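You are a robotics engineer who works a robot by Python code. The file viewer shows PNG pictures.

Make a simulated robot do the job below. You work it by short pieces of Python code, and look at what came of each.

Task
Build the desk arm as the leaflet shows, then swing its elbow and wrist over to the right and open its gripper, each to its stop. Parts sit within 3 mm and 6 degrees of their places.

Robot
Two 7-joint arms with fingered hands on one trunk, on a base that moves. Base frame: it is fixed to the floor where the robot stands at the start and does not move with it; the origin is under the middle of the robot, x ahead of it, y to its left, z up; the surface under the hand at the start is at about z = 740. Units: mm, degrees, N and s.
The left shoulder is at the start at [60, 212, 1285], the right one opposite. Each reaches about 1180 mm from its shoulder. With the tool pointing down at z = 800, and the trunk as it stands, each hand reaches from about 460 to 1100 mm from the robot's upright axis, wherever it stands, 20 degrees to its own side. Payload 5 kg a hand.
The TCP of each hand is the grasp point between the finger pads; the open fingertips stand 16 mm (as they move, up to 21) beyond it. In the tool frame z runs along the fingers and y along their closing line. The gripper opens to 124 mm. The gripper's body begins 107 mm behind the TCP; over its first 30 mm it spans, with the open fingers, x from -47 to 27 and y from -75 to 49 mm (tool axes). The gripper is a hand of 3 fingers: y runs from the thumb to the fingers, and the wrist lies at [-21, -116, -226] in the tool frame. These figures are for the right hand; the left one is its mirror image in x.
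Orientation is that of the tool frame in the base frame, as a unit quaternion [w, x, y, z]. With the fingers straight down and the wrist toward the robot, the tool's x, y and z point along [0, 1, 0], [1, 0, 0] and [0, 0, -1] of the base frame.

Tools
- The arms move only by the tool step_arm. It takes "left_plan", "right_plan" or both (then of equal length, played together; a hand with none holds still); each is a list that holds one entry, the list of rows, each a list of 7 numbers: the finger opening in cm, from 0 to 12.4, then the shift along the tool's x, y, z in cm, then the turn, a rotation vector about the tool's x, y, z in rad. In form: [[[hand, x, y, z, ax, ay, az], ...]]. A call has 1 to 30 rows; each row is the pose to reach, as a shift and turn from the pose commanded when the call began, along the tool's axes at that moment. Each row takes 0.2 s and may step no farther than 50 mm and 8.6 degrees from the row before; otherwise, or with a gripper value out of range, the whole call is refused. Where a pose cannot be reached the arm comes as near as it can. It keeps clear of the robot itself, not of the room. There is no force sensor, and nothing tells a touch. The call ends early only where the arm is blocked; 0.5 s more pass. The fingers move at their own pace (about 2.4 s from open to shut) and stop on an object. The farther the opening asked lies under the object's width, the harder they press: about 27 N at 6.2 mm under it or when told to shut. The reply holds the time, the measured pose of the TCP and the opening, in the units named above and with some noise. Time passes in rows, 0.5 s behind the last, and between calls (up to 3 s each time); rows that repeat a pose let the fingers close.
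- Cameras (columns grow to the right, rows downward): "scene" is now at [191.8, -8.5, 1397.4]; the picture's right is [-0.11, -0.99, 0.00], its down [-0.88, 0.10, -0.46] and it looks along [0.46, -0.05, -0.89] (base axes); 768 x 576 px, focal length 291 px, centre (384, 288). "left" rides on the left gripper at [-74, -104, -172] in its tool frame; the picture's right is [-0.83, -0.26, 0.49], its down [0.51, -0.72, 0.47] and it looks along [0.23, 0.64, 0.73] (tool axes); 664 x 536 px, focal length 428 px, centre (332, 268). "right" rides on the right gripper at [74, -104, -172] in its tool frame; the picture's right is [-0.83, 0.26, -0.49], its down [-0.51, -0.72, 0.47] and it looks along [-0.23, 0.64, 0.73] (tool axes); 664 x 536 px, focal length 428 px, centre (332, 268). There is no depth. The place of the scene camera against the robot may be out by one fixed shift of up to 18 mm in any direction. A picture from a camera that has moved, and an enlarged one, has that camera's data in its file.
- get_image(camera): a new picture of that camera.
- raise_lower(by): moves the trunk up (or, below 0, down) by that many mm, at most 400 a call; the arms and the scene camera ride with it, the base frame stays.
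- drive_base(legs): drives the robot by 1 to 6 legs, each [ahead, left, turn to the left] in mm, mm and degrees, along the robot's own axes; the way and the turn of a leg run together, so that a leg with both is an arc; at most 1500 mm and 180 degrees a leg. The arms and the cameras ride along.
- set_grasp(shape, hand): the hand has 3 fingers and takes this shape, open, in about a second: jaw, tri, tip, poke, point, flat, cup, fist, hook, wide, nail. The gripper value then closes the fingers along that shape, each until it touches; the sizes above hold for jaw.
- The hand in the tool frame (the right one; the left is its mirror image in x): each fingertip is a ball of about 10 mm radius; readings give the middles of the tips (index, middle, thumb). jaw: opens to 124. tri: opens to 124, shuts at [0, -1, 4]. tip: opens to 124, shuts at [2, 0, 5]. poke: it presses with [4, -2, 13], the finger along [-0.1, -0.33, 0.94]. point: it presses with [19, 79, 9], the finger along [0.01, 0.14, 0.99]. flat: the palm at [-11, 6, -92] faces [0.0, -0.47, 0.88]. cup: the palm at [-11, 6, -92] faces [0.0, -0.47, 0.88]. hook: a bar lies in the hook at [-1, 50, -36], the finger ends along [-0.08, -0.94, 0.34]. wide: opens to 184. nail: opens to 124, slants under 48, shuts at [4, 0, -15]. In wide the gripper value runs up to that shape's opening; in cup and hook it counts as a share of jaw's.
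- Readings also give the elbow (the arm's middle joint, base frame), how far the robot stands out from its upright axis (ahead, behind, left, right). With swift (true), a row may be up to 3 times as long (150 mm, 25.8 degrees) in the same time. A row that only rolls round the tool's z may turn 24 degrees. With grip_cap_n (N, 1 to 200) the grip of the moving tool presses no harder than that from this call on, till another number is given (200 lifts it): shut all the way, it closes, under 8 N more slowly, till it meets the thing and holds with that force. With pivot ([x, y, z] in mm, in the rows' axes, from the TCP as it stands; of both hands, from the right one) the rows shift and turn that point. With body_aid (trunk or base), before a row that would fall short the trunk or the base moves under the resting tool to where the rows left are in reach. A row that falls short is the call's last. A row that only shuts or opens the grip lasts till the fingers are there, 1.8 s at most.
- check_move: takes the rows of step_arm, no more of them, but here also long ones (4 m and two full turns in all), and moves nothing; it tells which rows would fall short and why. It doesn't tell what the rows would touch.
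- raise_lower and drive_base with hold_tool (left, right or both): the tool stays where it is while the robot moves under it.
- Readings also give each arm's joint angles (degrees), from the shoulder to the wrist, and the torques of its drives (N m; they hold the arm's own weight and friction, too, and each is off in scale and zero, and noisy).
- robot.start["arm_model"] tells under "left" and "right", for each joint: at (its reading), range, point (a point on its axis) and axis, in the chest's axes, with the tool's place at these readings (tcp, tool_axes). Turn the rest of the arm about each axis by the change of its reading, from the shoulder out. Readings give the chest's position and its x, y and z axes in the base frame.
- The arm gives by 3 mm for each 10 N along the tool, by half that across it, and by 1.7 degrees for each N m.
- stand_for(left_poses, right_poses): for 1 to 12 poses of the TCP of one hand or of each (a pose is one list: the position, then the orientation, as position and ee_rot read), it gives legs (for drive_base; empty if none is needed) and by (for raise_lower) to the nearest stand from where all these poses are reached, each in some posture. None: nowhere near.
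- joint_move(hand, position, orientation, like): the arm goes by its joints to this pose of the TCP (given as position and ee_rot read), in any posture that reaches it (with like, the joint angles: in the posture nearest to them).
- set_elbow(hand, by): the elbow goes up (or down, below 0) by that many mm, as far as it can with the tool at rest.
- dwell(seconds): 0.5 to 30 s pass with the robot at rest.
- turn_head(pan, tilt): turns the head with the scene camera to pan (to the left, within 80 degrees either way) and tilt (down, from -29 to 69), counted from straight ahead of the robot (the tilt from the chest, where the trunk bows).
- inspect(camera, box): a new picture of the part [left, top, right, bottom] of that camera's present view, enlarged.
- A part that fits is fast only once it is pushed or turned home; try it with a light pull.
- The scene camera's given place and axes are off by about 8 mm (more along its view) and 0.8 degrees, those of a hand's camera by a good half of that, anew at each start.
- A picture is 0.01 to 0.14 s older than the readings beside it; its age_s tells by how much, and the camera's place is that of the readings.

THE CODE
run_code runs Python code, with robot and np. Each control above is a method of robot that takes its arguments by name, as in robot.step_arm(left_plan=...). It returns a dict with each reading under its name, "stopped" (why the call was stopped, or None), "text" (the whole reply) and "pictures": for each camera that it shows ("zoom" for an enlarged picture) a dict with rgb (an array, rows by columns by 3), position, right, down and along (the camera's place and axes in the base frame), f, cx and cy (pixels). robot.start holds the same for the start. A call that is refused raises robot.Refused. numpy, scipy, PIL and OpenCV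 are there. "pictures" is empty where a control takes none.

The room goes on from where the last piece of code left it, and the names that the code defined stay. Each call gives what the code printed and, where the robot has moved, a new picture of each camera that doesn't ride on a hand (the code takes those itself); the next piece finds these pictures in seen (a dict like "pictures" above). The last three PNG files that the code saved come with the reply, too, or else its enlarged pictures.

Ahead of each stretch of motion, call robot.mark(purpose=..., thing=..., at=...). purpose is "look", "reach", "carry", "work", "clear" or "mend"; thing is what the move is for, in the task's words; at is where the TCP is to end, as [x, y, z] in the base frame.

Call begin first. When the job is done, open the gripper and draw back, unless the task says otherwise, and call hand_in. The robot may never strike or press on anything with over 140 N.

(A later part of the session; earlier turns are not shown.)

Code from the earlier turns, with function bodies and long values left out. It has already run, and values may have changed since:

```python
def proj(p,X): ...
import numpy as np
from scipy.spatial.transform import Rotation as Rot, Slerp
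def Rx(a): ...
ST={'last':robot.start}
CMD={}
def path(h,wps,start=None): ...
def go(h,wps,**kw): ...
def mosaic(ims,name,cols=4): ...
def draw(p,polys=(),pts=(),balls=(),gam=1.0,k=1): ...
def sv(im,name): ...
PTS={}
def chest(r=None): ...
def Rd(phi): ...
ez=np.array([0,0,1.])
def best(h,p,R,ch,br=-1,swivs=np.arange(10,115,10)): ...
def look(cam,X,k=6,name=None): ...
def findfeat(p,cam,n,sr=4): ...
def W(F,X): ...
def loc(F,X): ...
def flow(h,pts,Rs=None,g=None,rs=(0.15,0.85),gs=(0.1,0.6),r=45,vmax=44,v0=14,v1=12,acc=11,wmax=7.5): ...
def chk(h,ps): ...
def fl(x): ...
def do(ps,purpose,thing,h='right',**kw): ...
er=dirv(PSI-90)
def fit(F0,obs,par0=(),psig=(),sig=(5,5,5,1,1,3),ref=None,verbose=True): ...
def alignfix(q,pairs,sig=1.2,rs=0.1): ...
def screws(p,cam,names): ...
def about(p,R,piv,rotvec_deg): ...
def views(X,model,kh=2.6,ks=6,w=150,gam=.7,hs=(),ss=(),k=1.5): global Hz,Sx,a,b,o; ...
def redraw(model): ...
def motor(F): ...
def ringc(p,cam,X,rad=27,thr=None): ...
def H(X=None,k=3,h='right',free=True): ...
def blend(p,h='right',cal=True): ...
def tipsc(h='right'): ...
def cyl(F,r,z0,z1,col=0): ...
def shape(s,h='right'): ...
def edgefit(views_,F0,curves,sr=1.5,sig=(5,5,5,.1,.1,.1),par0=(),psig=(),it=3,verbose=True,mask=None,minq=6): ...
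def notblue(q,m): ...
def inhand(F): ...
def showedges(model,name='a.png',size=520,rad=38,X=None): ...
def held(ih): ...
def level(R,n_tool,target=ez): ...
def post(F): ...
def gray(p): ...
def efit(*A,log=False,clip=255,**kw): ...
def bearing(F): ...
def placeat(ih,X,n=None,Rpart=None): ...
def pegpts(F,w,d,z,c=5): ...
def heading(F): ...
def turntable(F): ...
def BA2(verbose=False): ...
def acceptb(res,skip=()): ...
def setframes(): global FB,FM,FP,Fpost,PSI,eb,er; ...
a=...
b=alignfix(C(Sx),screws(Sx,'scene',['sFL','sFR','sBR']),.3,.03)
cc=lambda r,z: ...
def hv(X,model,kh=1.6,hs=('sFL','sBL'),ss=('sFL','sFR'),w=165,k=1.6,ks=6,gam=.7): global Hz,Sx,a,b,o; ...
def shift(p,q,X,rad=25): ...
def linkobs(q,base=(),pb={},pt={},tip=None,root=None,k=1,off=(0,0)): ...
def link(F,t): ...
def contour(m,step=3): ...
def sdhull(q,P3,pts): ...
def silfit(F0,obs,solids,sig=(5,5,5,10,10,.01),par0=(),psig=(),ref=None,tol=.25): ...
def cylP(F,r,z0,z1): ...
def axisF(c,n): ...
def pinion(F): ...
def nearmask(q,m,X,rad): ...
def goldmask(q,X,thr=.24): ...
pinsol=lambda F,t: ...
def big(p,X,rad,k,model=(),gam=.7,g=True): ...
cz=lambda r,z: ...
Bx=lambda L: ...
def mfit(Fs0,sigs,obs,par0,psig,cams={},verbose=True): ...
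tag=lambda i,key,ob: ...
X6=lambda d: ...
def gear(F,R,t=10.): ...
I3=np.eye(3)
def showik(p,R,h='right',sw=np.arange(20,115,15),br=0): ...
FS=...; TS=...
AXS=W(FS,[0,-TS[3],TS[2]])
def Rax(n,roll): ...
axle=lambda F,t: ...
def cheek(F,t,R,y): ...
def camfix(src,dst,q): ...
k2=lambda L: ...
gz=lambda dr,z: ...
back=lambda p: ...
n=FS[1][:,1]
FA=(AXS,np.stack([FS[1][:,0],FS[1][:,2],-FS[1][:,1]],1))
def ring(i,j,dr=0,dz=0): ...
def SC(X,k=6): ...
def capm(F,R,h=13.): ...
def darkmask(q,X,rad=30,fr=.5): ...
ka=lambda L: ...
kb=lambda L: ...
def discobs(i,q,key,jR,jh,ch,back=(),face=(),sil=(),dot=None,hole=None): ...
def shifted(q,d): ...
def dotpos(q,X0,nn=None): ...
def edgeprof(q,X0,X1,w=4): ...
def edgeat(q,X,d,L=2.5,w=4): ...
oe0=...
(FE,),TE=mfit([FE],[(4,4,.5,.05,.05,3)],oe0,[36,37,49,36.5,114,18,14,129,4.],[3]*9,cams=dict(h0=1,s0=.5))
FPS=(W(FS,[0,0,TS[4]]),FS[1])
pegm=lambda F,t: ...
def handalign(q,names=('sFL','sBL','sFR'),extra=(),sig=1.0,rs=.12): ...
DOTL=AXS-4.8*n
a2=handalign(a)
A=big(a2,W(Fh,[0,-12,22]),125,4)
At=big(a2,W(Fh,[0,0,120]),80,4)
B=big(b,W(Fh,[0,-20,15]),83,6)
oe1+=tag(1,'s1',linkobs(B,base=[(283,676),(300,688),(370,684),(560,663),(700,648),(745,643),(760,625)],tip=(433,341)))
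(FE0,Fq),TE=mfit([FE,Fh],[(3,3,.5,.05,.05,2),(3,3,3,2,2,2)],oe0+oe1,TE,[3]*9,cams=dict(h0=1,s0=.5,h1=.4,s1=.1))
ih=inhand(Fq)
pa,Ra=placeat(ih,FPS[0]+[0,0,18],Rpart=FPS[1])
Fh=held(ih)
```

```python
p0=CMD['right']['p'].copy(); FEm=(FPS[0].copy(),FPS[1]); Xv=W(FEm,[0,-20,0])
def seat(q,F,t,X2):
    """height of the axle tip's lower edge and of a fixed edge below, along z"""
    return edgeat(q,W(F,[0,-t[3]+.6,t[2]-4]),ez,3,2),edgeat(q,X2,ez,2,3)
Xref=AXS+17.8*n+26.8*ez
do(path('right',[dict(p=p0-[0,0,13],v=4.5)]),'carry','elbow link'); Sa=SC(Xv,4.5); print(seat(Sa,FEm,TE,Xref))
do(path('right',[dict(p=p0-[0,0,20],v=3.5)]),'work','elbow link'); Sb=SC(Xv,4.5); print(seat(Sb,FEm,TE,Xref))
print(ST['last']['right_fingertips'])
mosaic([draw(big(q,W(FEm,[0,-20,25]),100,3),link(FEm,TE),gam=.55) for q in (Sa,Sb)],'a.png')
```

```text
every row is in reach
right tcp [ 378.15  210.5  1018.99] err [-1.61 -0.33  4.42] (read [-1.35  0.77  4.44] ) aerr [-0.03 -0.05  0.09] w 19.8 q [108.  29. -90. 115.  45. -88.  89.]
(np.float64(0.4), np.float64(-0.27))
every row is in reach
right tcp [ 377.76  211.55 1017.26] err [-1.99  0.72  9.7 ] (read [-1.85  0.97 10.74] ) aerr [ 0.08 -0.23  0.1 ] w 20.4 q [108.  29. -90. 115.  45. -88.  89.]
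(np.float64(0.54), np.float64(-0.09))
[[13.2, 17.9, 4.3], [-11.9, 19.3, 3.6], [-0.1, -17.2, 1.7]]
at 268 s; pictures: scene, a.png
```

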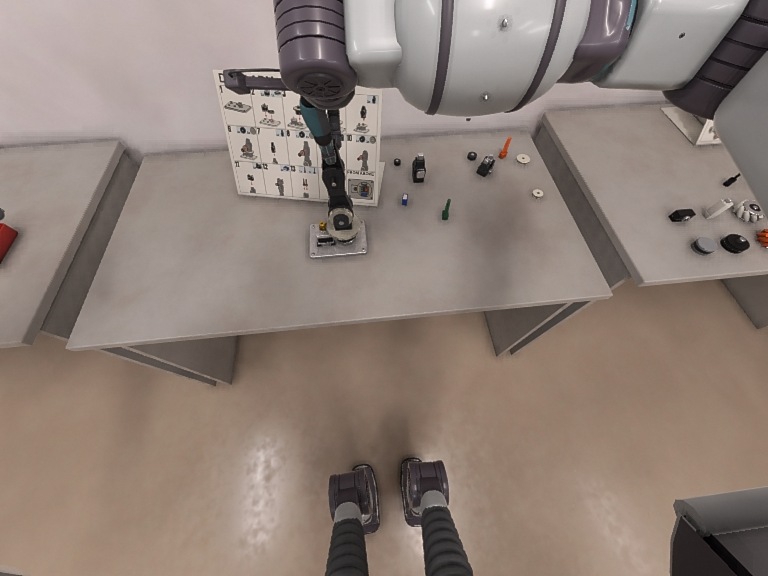

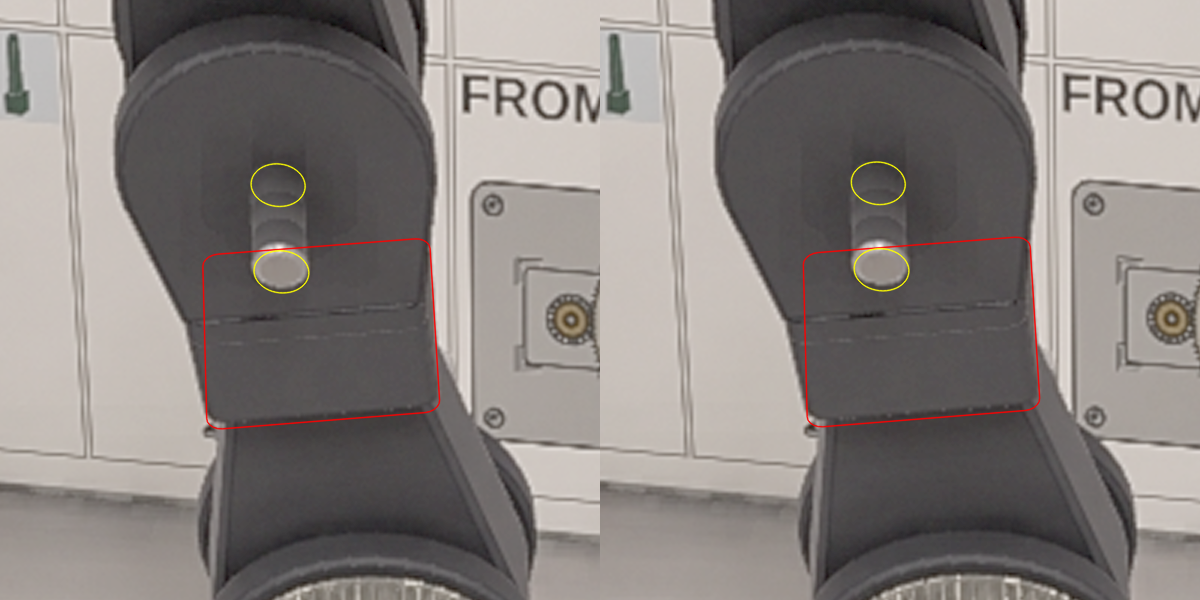

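```python
do(path('right',[dict(p=np.r_[p0[:2],1023.5],v=6)]),'work','elbow link'); Sc=SC(Xv,4.5); print(seat(Sc,FEm,TE,Xref))
mosaic([draw(big(q,W(FEm,[0,-20,25]),100,3),link(FEm,TE),gam=.55) for q in (Sb,Sc)],'a.png')
for phi in (-45,-30,-15,0,12,25): 
    s=best('right',[756,-298,735],Rd(phi),chest(),-1); print(phi,None if not s else (np.round(s[1]),round(s[2])))
AXE=W(FEm,[0,-TE[3],TE[2]+.6]); ch=chest()
for roll in (45,62,80,100):
    print('put',roll); showik(AXE+15*n,Rax(n,roll),br=-1)
```

```text
every row is in reach
right tcp [ 377.64  211.34 1019.73] err [-2.12  0.52 -3.77] (read [-1.05  0.17 -4.1 ] ) aerr [-0.09  0.13  0.15] w 19.4 q [108.  29. -90. 115.  46. -88.  89.]
(np.float64(0.61), np.float64(-0.09))
-45 (array([ 74.,  25., -28.,  38.,   4., -65.,  63.]), 36)
-30 (array([ 71.,  28., -25.,  43.,  11., -59.,  47.]), 41)
-15 (array([ 70.,  29., -24.,  44.,  20., -53.,  28.]), 42)
0 (array([ 70.,  30., -23.,  42.,  33., -49.,   6.]), 40)
12 (array([ 72.,  31., -23.,  37.,  46., -48., -15.]), 35)
25 (array([ 77.,  30., -25.,  27.,  60., -49., -38.]), 25)
put 45
   20 [  35.   13.  -38.  126.   -0.  -65. -109.] 18 [ -29. -237.  828.]
   35 [ 45.  22. -49. 126.  -1. -65. -94.] 18 [  47. -292.  871.]
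   50 [ 56.  30. -61. 126.  -1. -65. -78.] 18 [ 120. -330.  932.]
   65 [ 71.  34. -77. 126.  -2. -66. -63.] 18 [ 186. -346. 1009.]
   80 [ 86.  36. -93. 126.  -2. -66. -48.] 18 [ 240. -341. 1096.]
   95 [ 102.   33. -110.  126.   -2.  -67.  -33.] 18 [ 279. -314. 1187.]
   110 [ 115.   27. -124.  126.   -2.  -67.  -18.] 18 [ 300. -267. 1276.]
put 62
   20 [ 32.  15. -35. 126.   5. -51. -99.] 18 [ -51. -259.  825.]
   35 [ 41.  25. -46. 126.  -0. -51. -82.] 18 [  23. -317.  866.]
   50 [ 52.  32. -59. 126.  -6. -51. -64.] 18 [  96. -356.  926.]
   65 [ 67.  38. -75. 126. -11. -53. -46.] 18 [ 165. -374. 1000.]
   80 [ 83.  39. -93. 126. -14. -56. -30.] 18 [ 223. -368. 1084.]
   95 [  99.   36. -111.  126.  -17.  -60.  -14.] 18 [ 267. -341. 1173.]
   110 [ 113.   30. -126.  126.  -18.  -64.    1.] 18 [ 294. -293. 1259.]
put 80
   20 [ 29.  16. -33. 125.   8. -35. -89.] 19 [ -74. -276.  823.]
   35 [ 37.  26. -44. 125.  -5. -35. -65.] 19 [  -1. -335.  862.]
   50 [ 49.  34. -58. 125. -18. -38. -42.] 19 [  73. -375.  918.]
   65 [ 63.  39. -74. 125. -26. -43. -22.] 19 [ 144. -392.  989.]
   80 [ 80.  41. -93. 125. -32. -50.  -6.] 19 [ 206. -387. 1070.]
   95 [  96.   38. -111.  125.  -34.  -57.    8.] 19 [ 255. -358. 1154.]
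   110 [ 110.   32. -127.  125.  -34.  -65.   21.] 19 [ 288. -308. 1236.]
put 100
   20 [ 26.  17. -33. 121.   4. -18. -70.] 23 [ -94. -287.  821.]
   35 [ 34.  27. -44. 121. -28. -21. -30.] 23 [ -21. -345.  858.]
   50 [ 46.  35. -58. 121. -45. -29.  -4.] 23 [  55. -383.  911.]
   65 [ 60.  40. -75. 121. -52. -39.  12.] 23 [ 127. -399.  977.]
   80 [ 76.  41. -94. 121. -53. -50.  24.] 23 [ 193. -391. 1052.]
   95 [  92.   38. -112.  121.  -53.  -61.   34.] 23 [ 246. -361. 1131.]
   110 [ 106.   32. -128.  121.  -50.  -71.   43.] 19 [ 284. -309. 1208.]
at 268 s; pictures: scene, a.png
```

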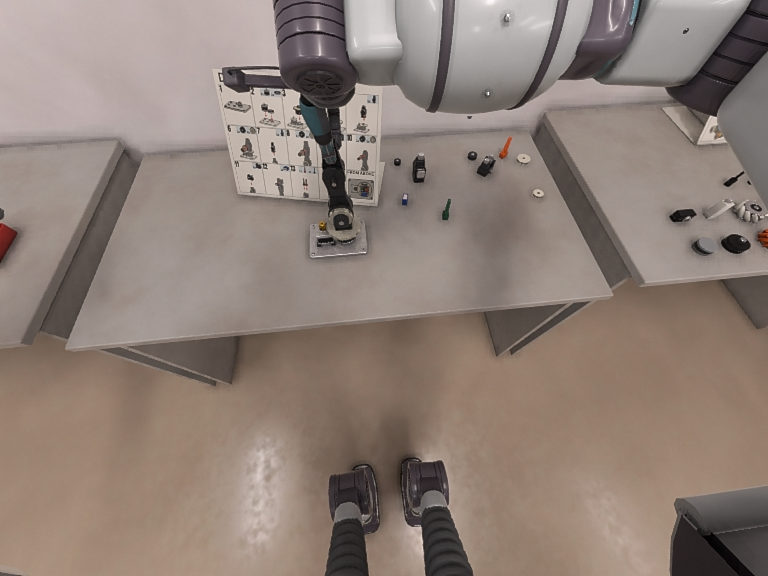

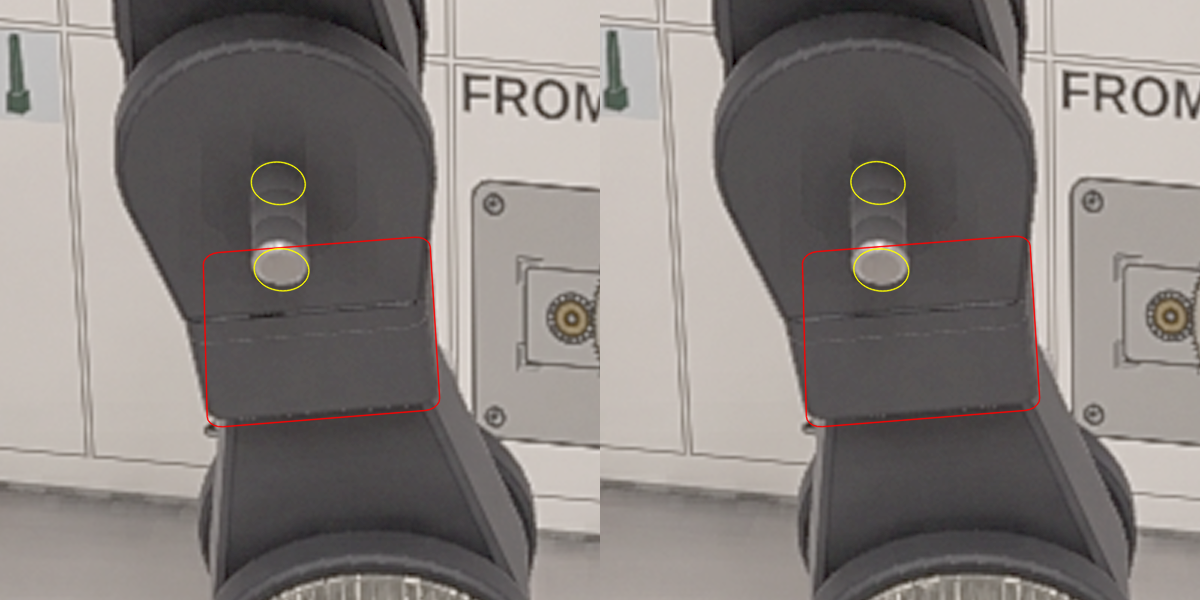

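```python
q=SC([790,-270,740],4)
sv(draw(q,gear((PTS['gM'],I3),21,9)+[(np.array([[x,-380,740.3],[x,-150,740.3]]),2) for x in (800,840,880)],gam=.9,k=1.6),'a.png')
```

```text
at 268 s; pictures: a.png
```

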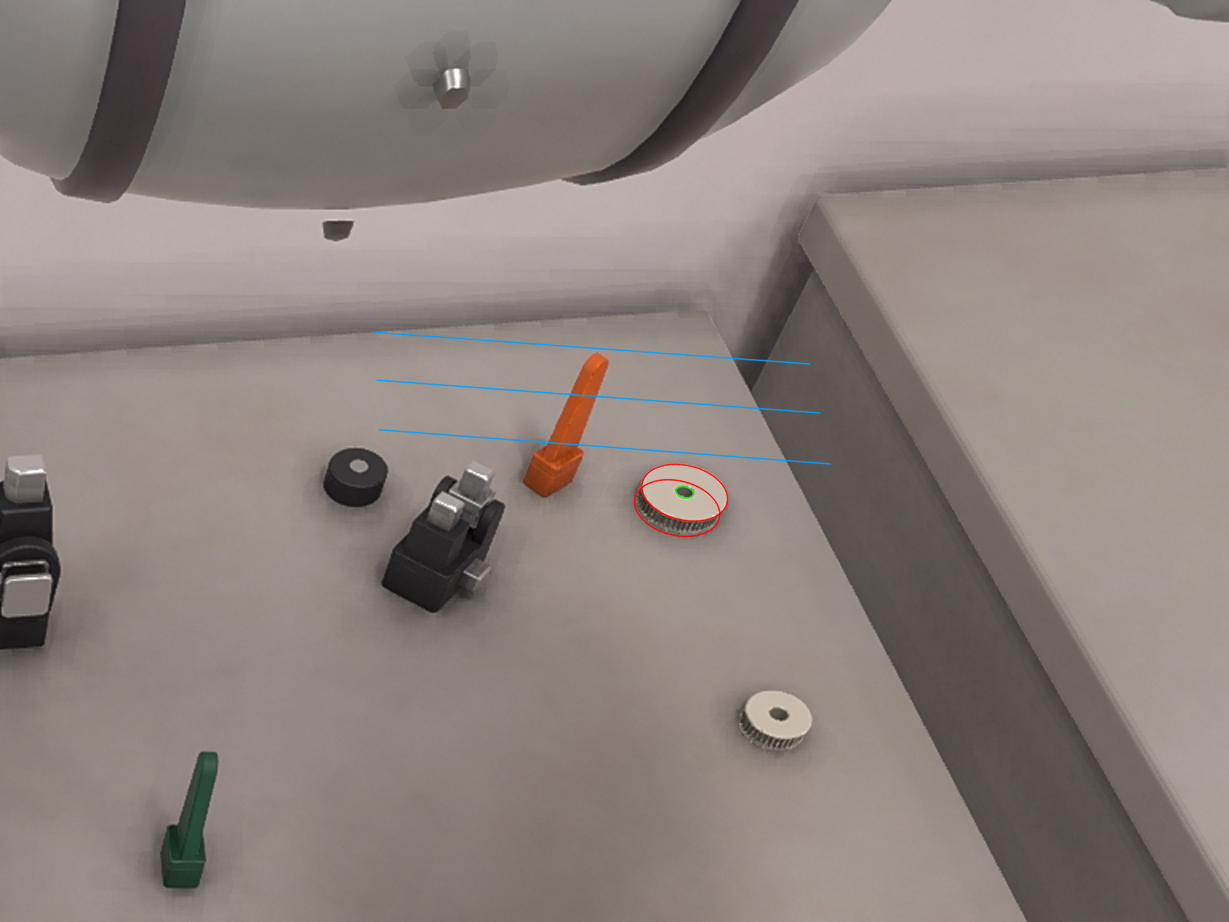

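```python
c=CMD['right']; p0=np.r_[c['p'][:2],1019.3]
robot.mark(purpose='clear',thing='elbow link',at=fl(p0+[0,0,55]))
go('right',[dict(p=p0,n=1),dict(g=40,n=2),dict(p=p0+[0,0,15],n=1),dict(p=p0+[0,0,55],v=20)],quiet=True)
r=shape('nail')
Hlink=handalign(H(W(FEm,[0,-10,20]),1.3))
Xg=PTS['gM'].copy(); Rg=Rd(6); ph=np.r_[Xg[:2],762.]-2.5*Rg[:,0]
ps=flow('right',[[420,130,1070],[725,-295,880],ph+[0,0,45],ph],Rs=[Rg],g=50,gs=(.15,.6),r=50,v0=14,v1=8)
do(ps,'reach','middle gear')
Fg=(Xg,I3)
hv(Xg,gear(Fg,21,9.2),kh=2.2,hs=(),ss=(),w=110)
print(ST['last']['right_fingertips'])
Sax=SC(W(FEm,[0,-20,40])); Spk=SC(W(FEm,[0,0,110]))
```

```text
111.4 [[1.0, 70.6, 3.4], [-13.6, -5.0, -51.5], [0.8, -72.1, 2.5]] 272.0
miss sFR None
cam shift [-0.03 -1.01  1.   -0.1  -0.04 -0.01] res [-0.01  0.07  0.03 -0.08]
every row is in reach
right tcp [ 755.31 -299.42  762.45] err [-1.36  0.83  0.45] (read [ 0.42 -0.35  0.1 ] ) aerr [ 0.22 -0.2  -0.13] w 49.9 q [ 91.  43. -88.  43.  81. -32.  13.]
[[3.0, 34.2, -13.4], [-12.3, -4.2, -56.7], [2.2, -36.2, -15.1]]
at 277 s; pictures: scene, a.png, b.png
```

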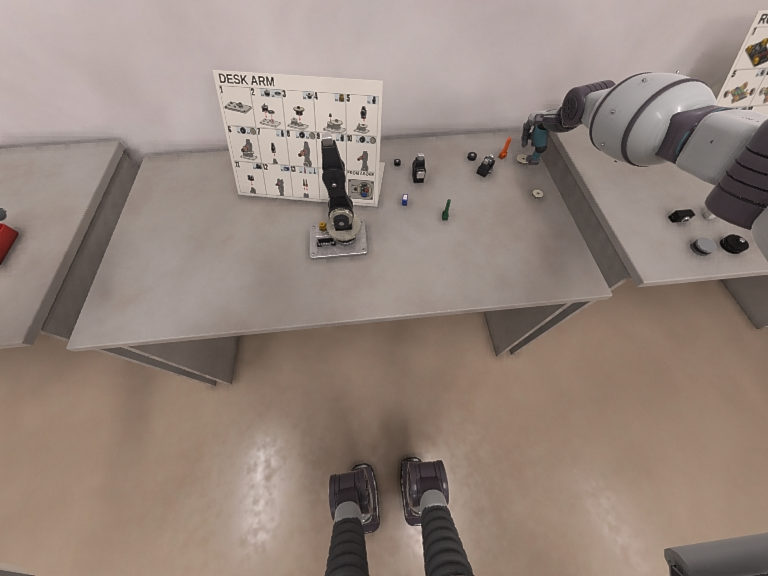

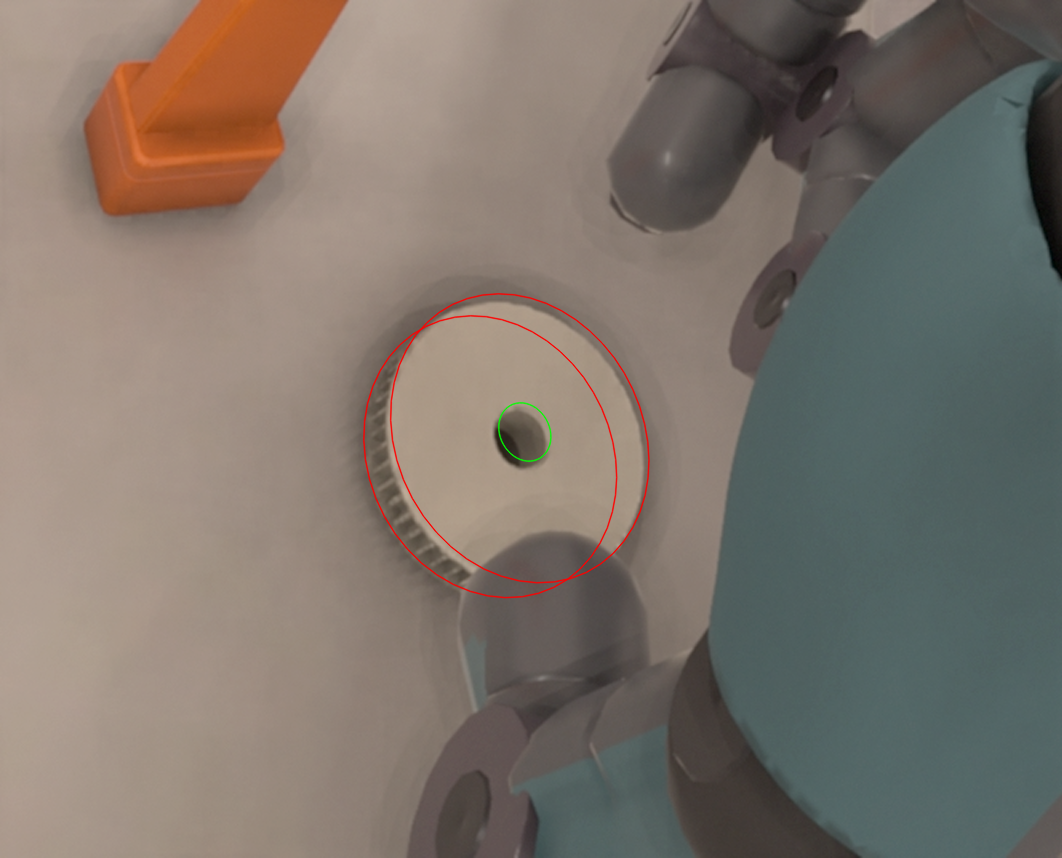

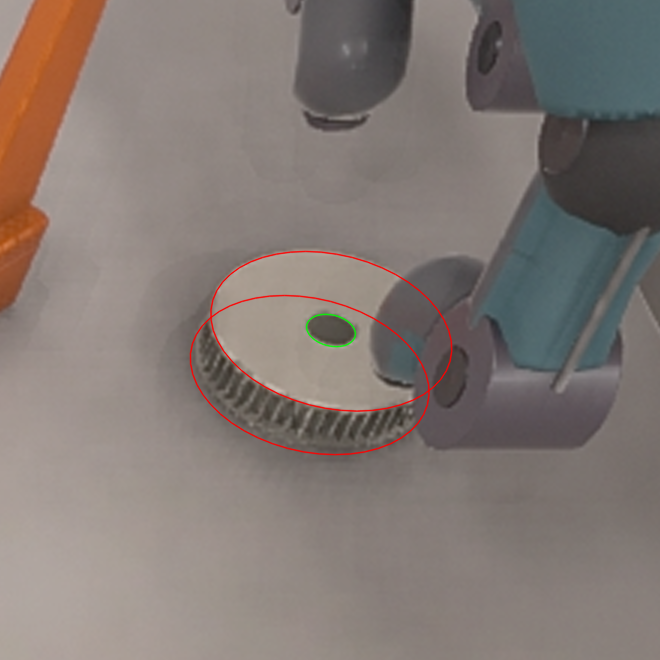

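```python
Hor=H([768,-236,770],1.8); Sor=SC([768,-236,770])
xy=CMD['right']['p']*[1,1,0]+.3*Rg[:,0]-.5*Rg[:,1]; Rt=Rg@Rx(-0.7)
do(path('right',[dict(p=xy+[0,0,747],R=Rt,v=8),dict(p=xy+[0,0,737],v=5)]),'reach','middle gear'); print(ST['last']['right_fingertips'])
go('right',[dict(p=xy+[0,0,734.8],g=45,n=1),dict(g=31,n=4)],grip_cap_n=10); print(ST['last']['right_fingertips'])
do(path('right',[dict(p=xy+[0,0,739],n=1),dict(p=xy+[0,0,763],v=8)]),'carry','middle gear'); print(ST['last']['right_fingertips'])
c=CMD['right']; Fg=(c['p']+c['R']@[2.7,-.5,-13],I3)
hv(Fg[0],gear(Fg,21,9.2),kh=2.2,hs=(),ss=(),w=110)
```

```text
every row is in reach
right tcp [ 755.22 -299.66  737.74] err [-0.93  0.35  0.74] (read [-0.15 -0.19  0.7 ] ) aerr [ 0.13  0.   -0.02] w 49.9 q [ 89.  41. -87.  40.  81. -30.  11.]
[[3.0, 34.2, -13.4], [-12.3, -4.2, -56.7], [2.2, -36.2, -15.1]]
right tcp [ 756.66 -299.72  735.99] err [0.51 0.29 1.19] (read [ 0.65 -0.19  0.5 ] ) aerr [ 0.08  0.05 -0.02] w 34.8 q [ 88.  41. -87.  40.  82. -30.  10.]
[[4.2, 27.4, -14.9], [-12.5, -5.4, -67.9], [2.7, -28.6, -16.2]]
every row is in reach
right tcp [ 756.34 -301.13  763.19] err [ 0.19 -1.13  0.19] (read [ 1.55 -1.49  0.3 ] ) aerr [ 0.05 -0.03 -0.1 ] w 34.2 q [ 90.  43. -87.  44.  79. -32.  13.]
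[[4.0, 27.3, -14.3], [-12.8, -2.6, -71.2], [2.7, -28.6, -16.2]]
at 282 s; pictures: scene, a.png, b.png
```

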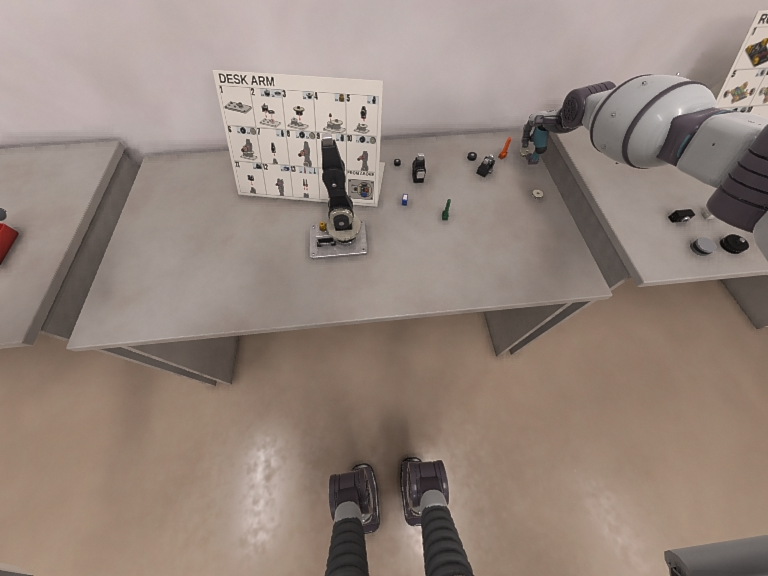

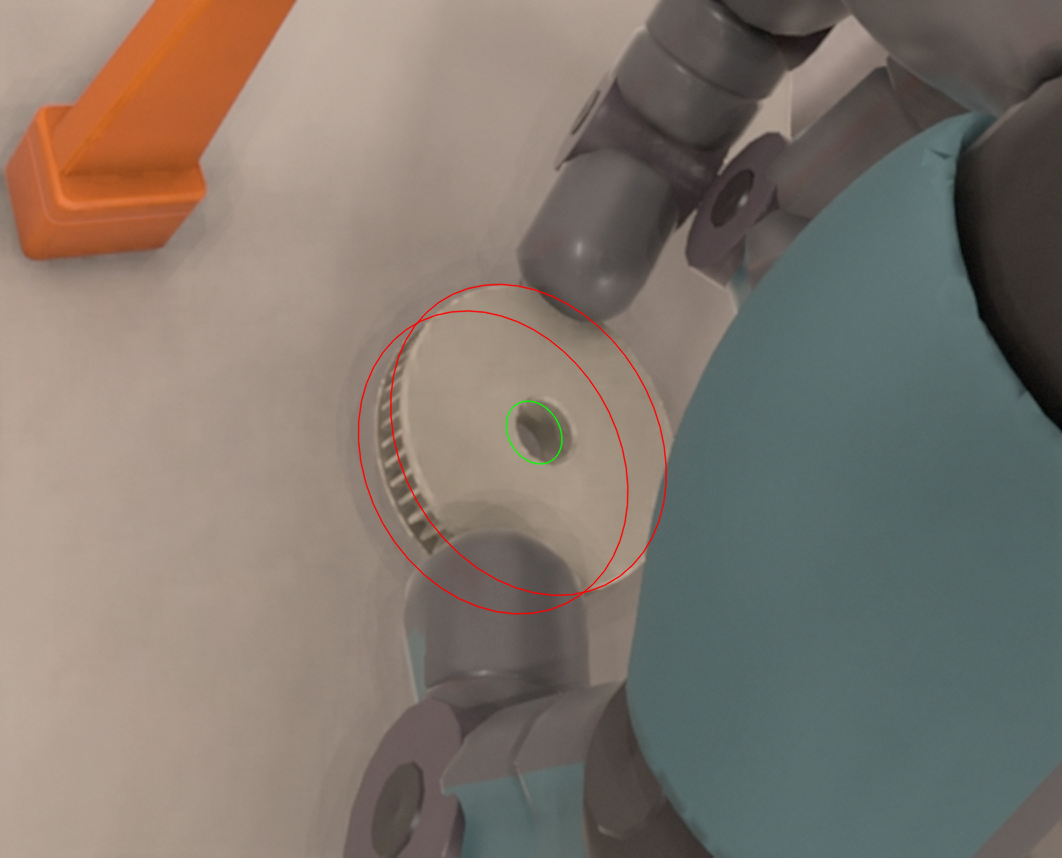

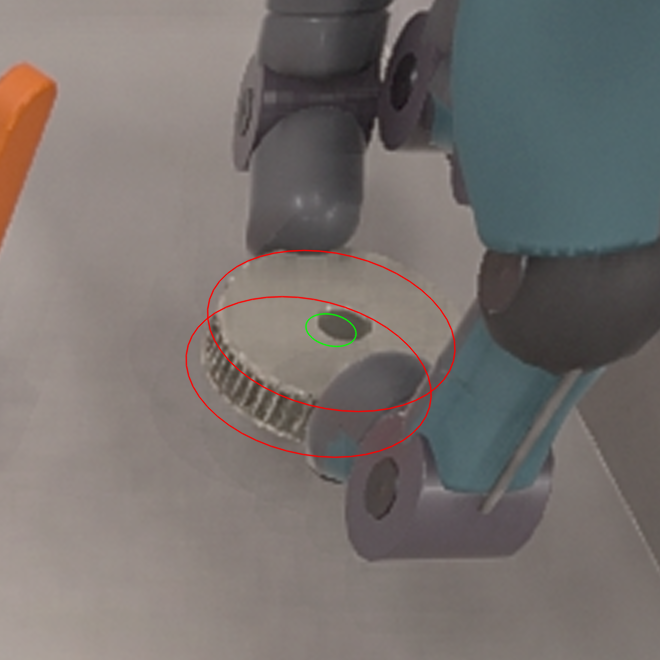

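```python
A=big(Hlink,W(FEm,[0,-15,65]),105,4.7); B=big(Sax,W(FEm,[0,-25,33]),100,5); B2=big(Spk,W(FEm,[0,0,115]),62,8)
sv(draw(A,[],gam=.45),'a.png'); sv(draw(B,[],gam=.45),'b.png'); sv(draw(B2,[],gam=.6),'c.png')
```

```text
at 282 s; pictures: a.png, b.png, c.png
```

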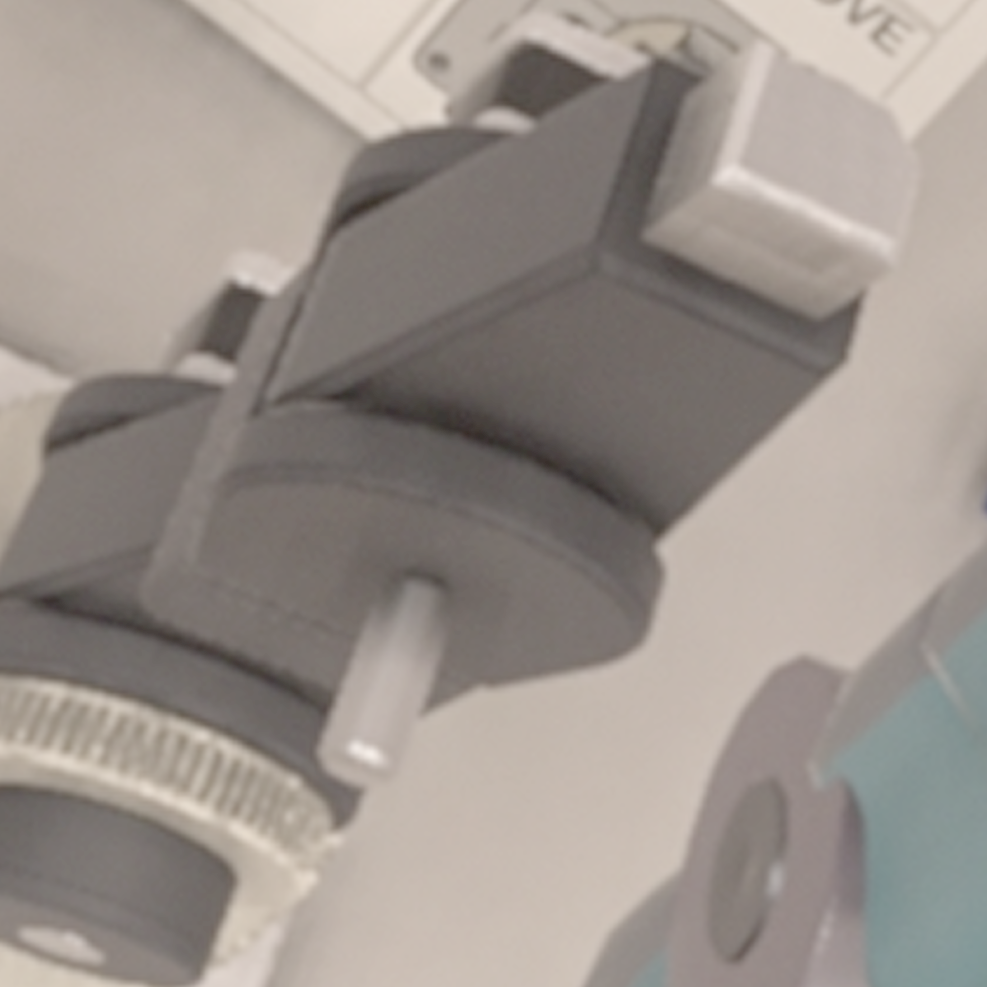

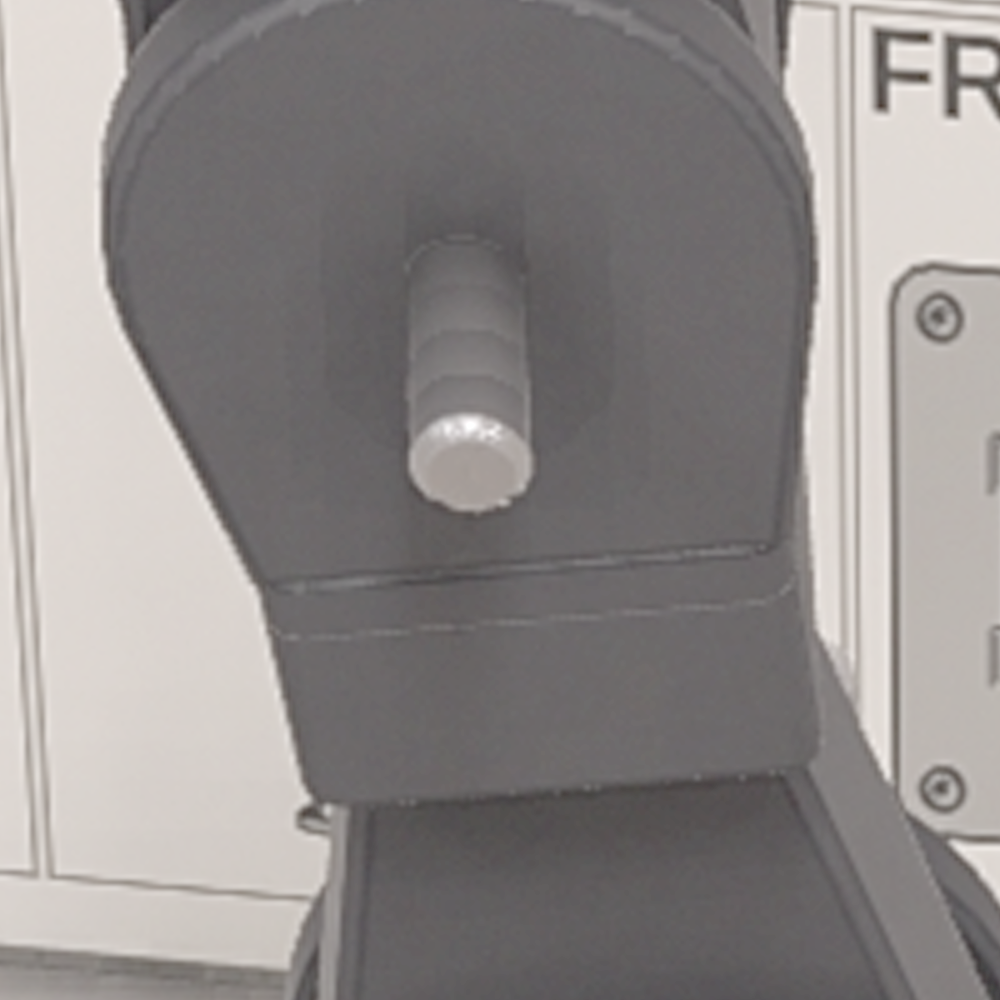

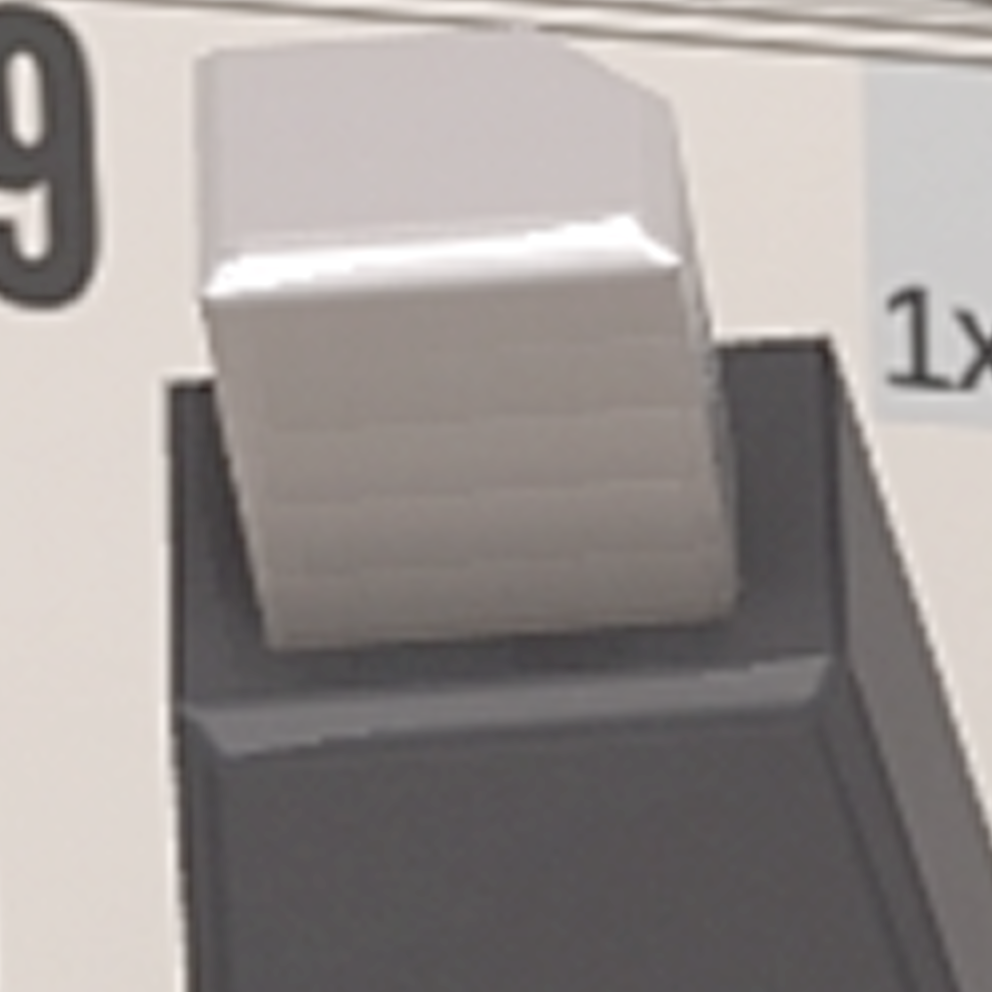

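```python
oe2=tag(2,'h2',linkobs(A,base=[(262,308),(230,385),(185,485),(150,565),(141,592),(155,615),(200,638)],tip=(357,760),pb={0:(642,238),1:(820,320),4:(686,98)},pt={0:(715,180),1:(892,266),4:(756,45),2:(918,160),3:(892,112)}))
oe2+=tag(2,'s2',linkobs(B,base=[(308,790),(325,805),(400,803),(560,790),(730,776),(800,768),(818,750)],tip=(472,463))+linkobs(B2,pb={0:(268,648),1:(738,612)},pt={0:(203,300),1:(681,266),4:(197,60),3:(535,30),2:(670,100)}))
(FE0,FE1,FEm),TE=mfit([FE,Fq,FEm],[(3,3,.5,.05,.05,2),(3,3,3,2,2,2),(.5,.4,.6,.3,1,1)],oe0+oe1+oe2,TE,[3]*9,cams=dict(h0=1,s0=.5,h1=.4,s1=.1,h2=.6,s2=.15))
print('rel',loc(FPS,FEm[0]),np.degrees(Rot.from_matrix(FPS[1].T@FEm[1]).as_rotvec()))
AXE=W(FEm,[0,-TE[3],TE[2]]); print(AXE)
c=CMD['right']; Fg=(c['p']+c['R']@[1.2,-.5,-13.5],I3); ih=inhand(Fg)
R1=Rax(n,62); p1=AXE-(7+9.2)*n-R1@ih[0]
ps=flow('right',[np.r_[c['p'][:2],880],[580,-170,950],p1-65*n+45*er+[0,0,10],p1-30*n,p1],Rs=[R1],rs=(.16,.88),r=55,v0=10,v1=7,vmax=38,acc=7,wmax=6.5)
for p,R,g in ps[::3]: print(np.round(p),'wrist',np.round(p+R@[-21,-116,-226]),'cam',np.round(p+R@[74,-104,-172]),'index',np.round(p+R@[0,60,-40]))
chk('right',ps)
```

```text
pose 0 [ 491.26 -296.43  740.25] head 41.13 axis [-0.04 -0.03 57.3 ] sd [0.72 0.53 0.45 0.05 0.05 0.2 ]
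pose 1 [377.24 213.2  940.52] head 14.77 axis [ 0.39  0.93 57.29] sd [0.21 0.52 0.53 0.18 0.12 0.28]
pose 2 [380.   213.08 918.92] head 13.01 axis [ 0.12 -0.02 57.3 ] sd [0.21 0.35 0.41 0.14 0.07 0.23]
par [ 37.42  39.22  47.24  37.65 113.41  17.94  13.76 129.1    4.08] sd [0.23 0.3  0.34 0.19 0.23 0.1  0.11 0.22 0.12]
cams {'h0': array([-0.26, -1.27,  0.6 ]), 's0': array([ 0.05,  0.22, -0.03]), 'h1': array([-0.06, -0.19, -0.18]), 's1': array([0.  , 0.01, 0.01]), 'h2': array([ 0.43,  0.38, -0.56]), 's2': array([-0.01, -0.03, -0.  ])}
res [ 0.08  0.09 -0.08 -0.09 -0.05  0.06 -0.    0.    0.01  0.08 -0.25 -0.13  0.08  0.03  0.18 -0.31  0.03  0.24  0.65 -0.16 -0.24  0.23  0.05  0.01 -0.13  0.03
 -0.    0.02 -0.19  0.13  0.26  0.02 -0.06 -0.19 -0.09 -0.46  0.22  0.39 -0.28 -0.24  0.04  0.37  0.1   0.21 -0.16  0.13  0.07 -0.23  0.21 -0.25 -0.1  -1.37
 -0.37 -0.15 -0.14  0.13  0.28 -0.04  0.21 -0.01 -0.    0.09 -0.24  0.2   0.06  0.27 -0.25 -0.57  0.58  0.48  0.05 -0.49 -0.12  0.14  0.02 -0.16 -0.1  -0.05
  0.02  0.17 -0.14 -0.1  -0.4  -0.03 -0.16  0.13  0.23  0.08  0.01  0.61 -0.07 -0.26 -0.49 -0.33  0.03  0.22 -0.42  0.33  0.19  0.36 -0.02 -0.4   0.14  1.1
 -0.2  -0.49  0.16  0.14 -0.32 -0.17 -0.02 -0.02 -0.04 -0.03 -0.03 -0.14 -0.15  0.22 -0.06  0.09  0.04 -0.15 -0.23 -0.11 -0.23 -0.03  0.16  1.32  0.37  0.11
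 -0.09]
rel [-0.21 -0.1   0.86] [-0.19  0.04  0.13]
[343.42 204.59 966.24]
[ 756. -300.  776.] wrist [ 640. -333. 1001.] cam [ 643. -238.  947.] index [ 815. -294.  817.]
[ 752. -297.  856.] wrist [ 636. -330. 1080.] cam [ 639. -234. 1026.] index [ 811. -291.  896.]
[ 693. -253.  905.] wrist [ 559. -277. 1121.] cam [ 555. -189. 1056.] index [ 746. -234.  950.]
[ 630. -207.  930.] wrist [ 467. -224. 1125.] cam [ 457. -151. 1044.] index [ 669. -169.  977.]
[ 569. -156.  949.] wrist [ 381. -177. 1120.] cam [ 371. -124. 1024.] index [ 591. -103.  992.]
[513. -97. 956.] wrist [ 305. -132. 1100.] cam [302. -99. 995.] index [515. -34. 990.]
[457. -37. 961.] wrist [ 238.  -94. 1079.] cam [248. -81. 970.] index [441.  30. 981.]
[402.  23. 966.] wrist [ 181.  -62. 1062.] cam [207. -66. 955.] index [369.  87. 970.]
[346.  83. 972.] wrist [ 134.  -33. 1051.] cam [179. -49. 952.] index [301. 137. 957.]
[295. 150. 975.] wrist [  95.    9. 1048.] cam [155. -12. 958.] index [244. 193. 947.]
[331. 203. 967.] wrist [ 131.   62. 1040.] cam [191.  41. 950.] index [280. 245. 939.]
every row is in reach
at 282 s; pictures: scene
```

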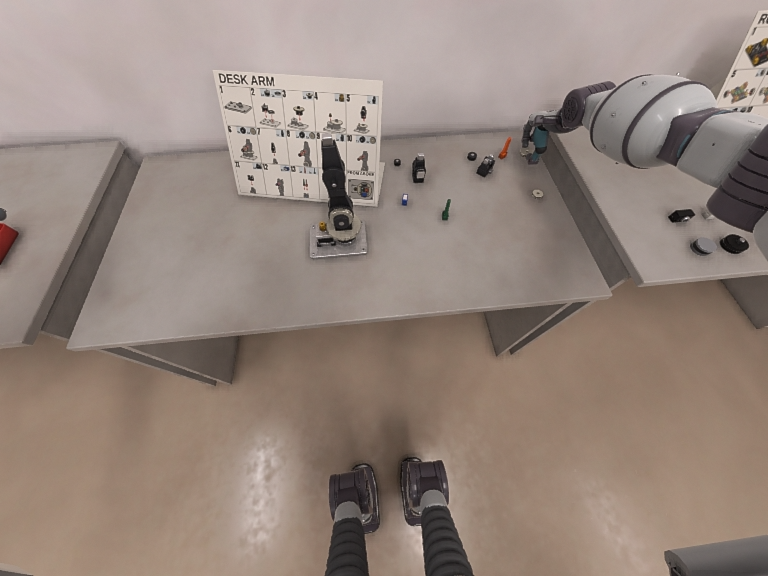

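```python
do(ps,'carry','middle gear'); print(ST['last']['right_fingertips'])
Fg=held(ih)
md=gear(Fg,21,9.2)+axle(FEm,TE)+link(FEm,TE)[:1]+[(cheek(FEm,TE,23.7,18.2),1),(cheek(FEm,TE,23.7,-18.2),1)]
hv(Fg[0]+14*n,md,kh=1.8,hs=(),ss=(),w=150,gam=.6)
```

```text
every row is in reach
right tcp [340.87 207.19 967.08] err [0.31 2.22 0.02] (read [-0.46  0.63  0.74] ) aerr [ 0.03 -0.03 -0.06] w 33.6 q [ 101.   35. -114.  128.  -18.  -63.  -12.]
[[3.5, 25.0, -14.2], [-12.8, -2.6, -71.2], [2.8, -29.0, -15.1]]
at 289 s; pictures: scene, a.png, b.png
```

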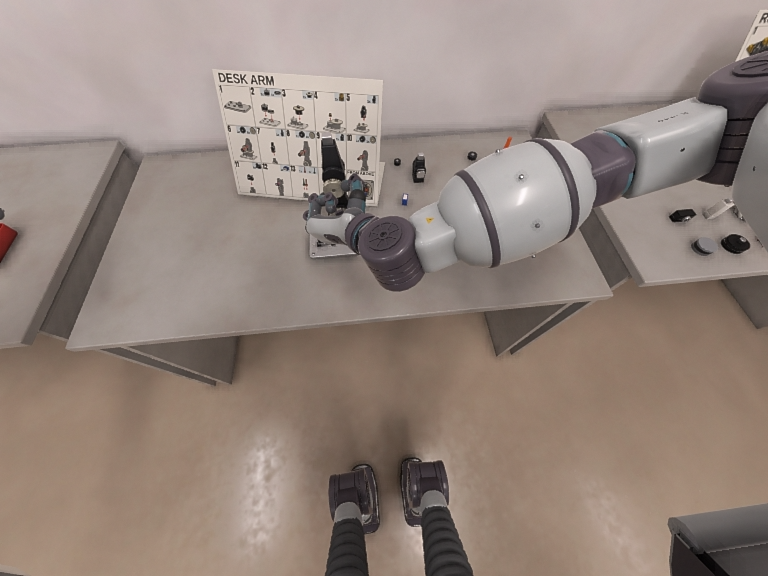

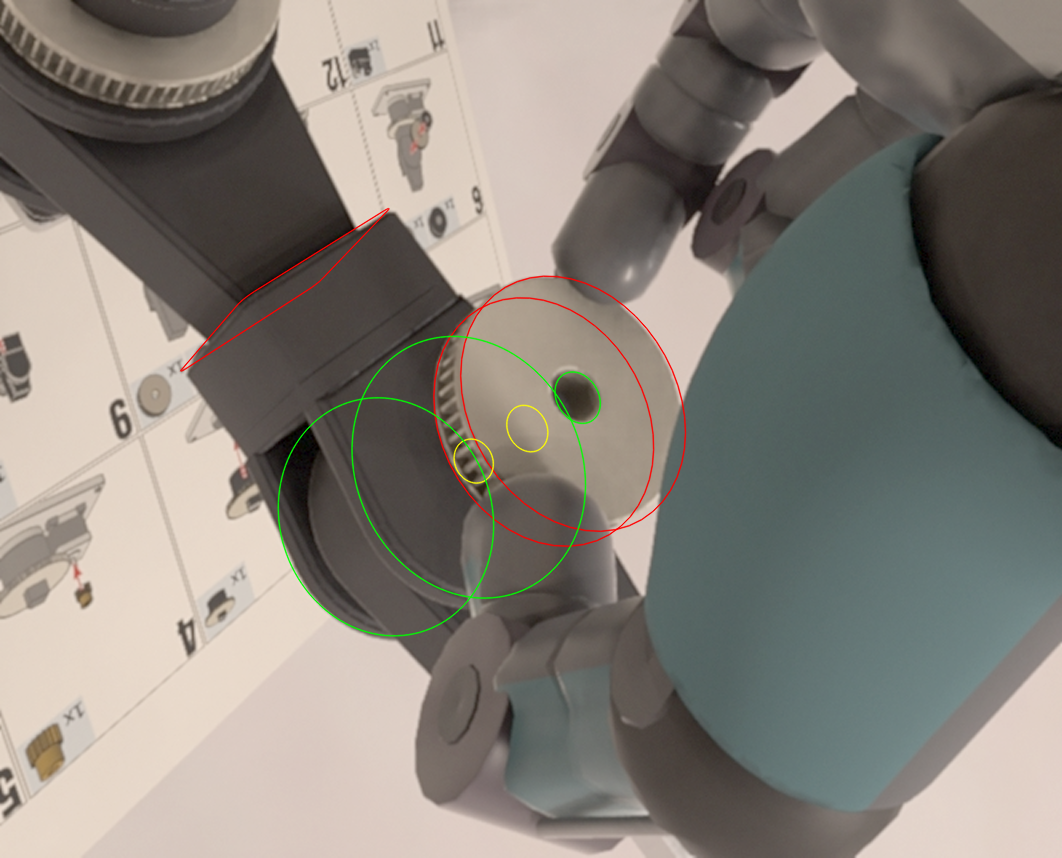

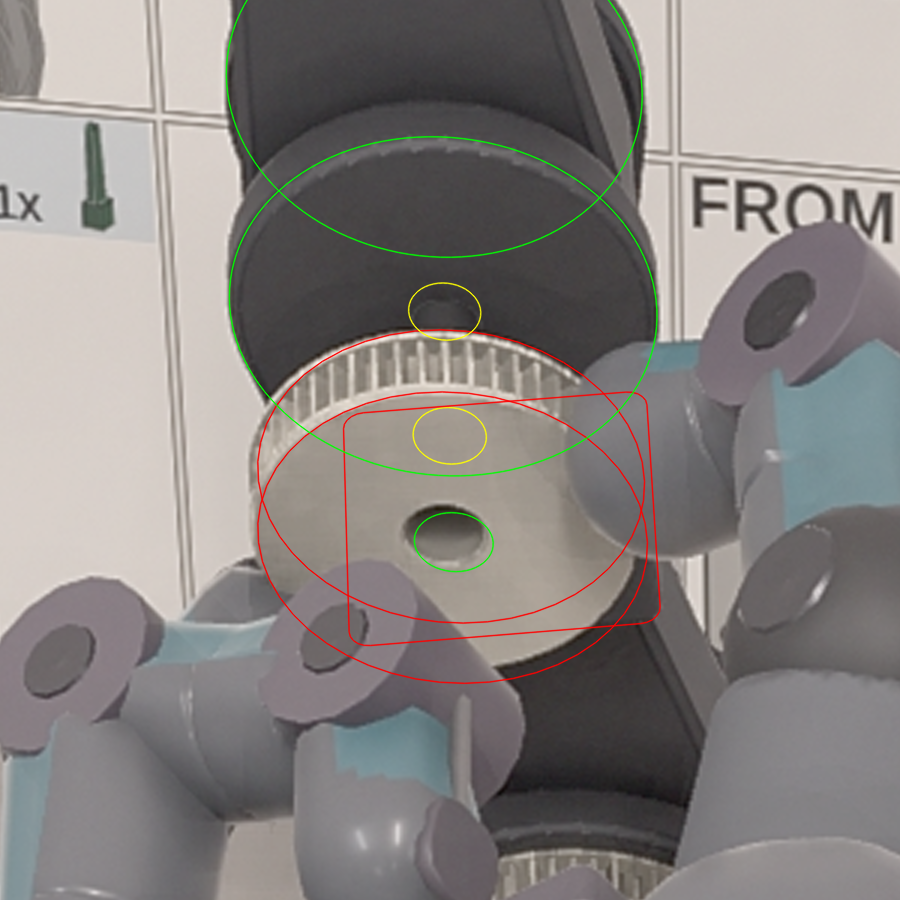

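```python
A=big(a,AXE+8*n-10*ez+3*er,175,3.1); B=big(b,AXE+5*n,105,4.8)
sv(draw(A,[],gam=.5),'a.png'); sv(draw(B,[],gam=.6),'b.png')
```

```text
at 289 s; pictures: a.png, b.png
```

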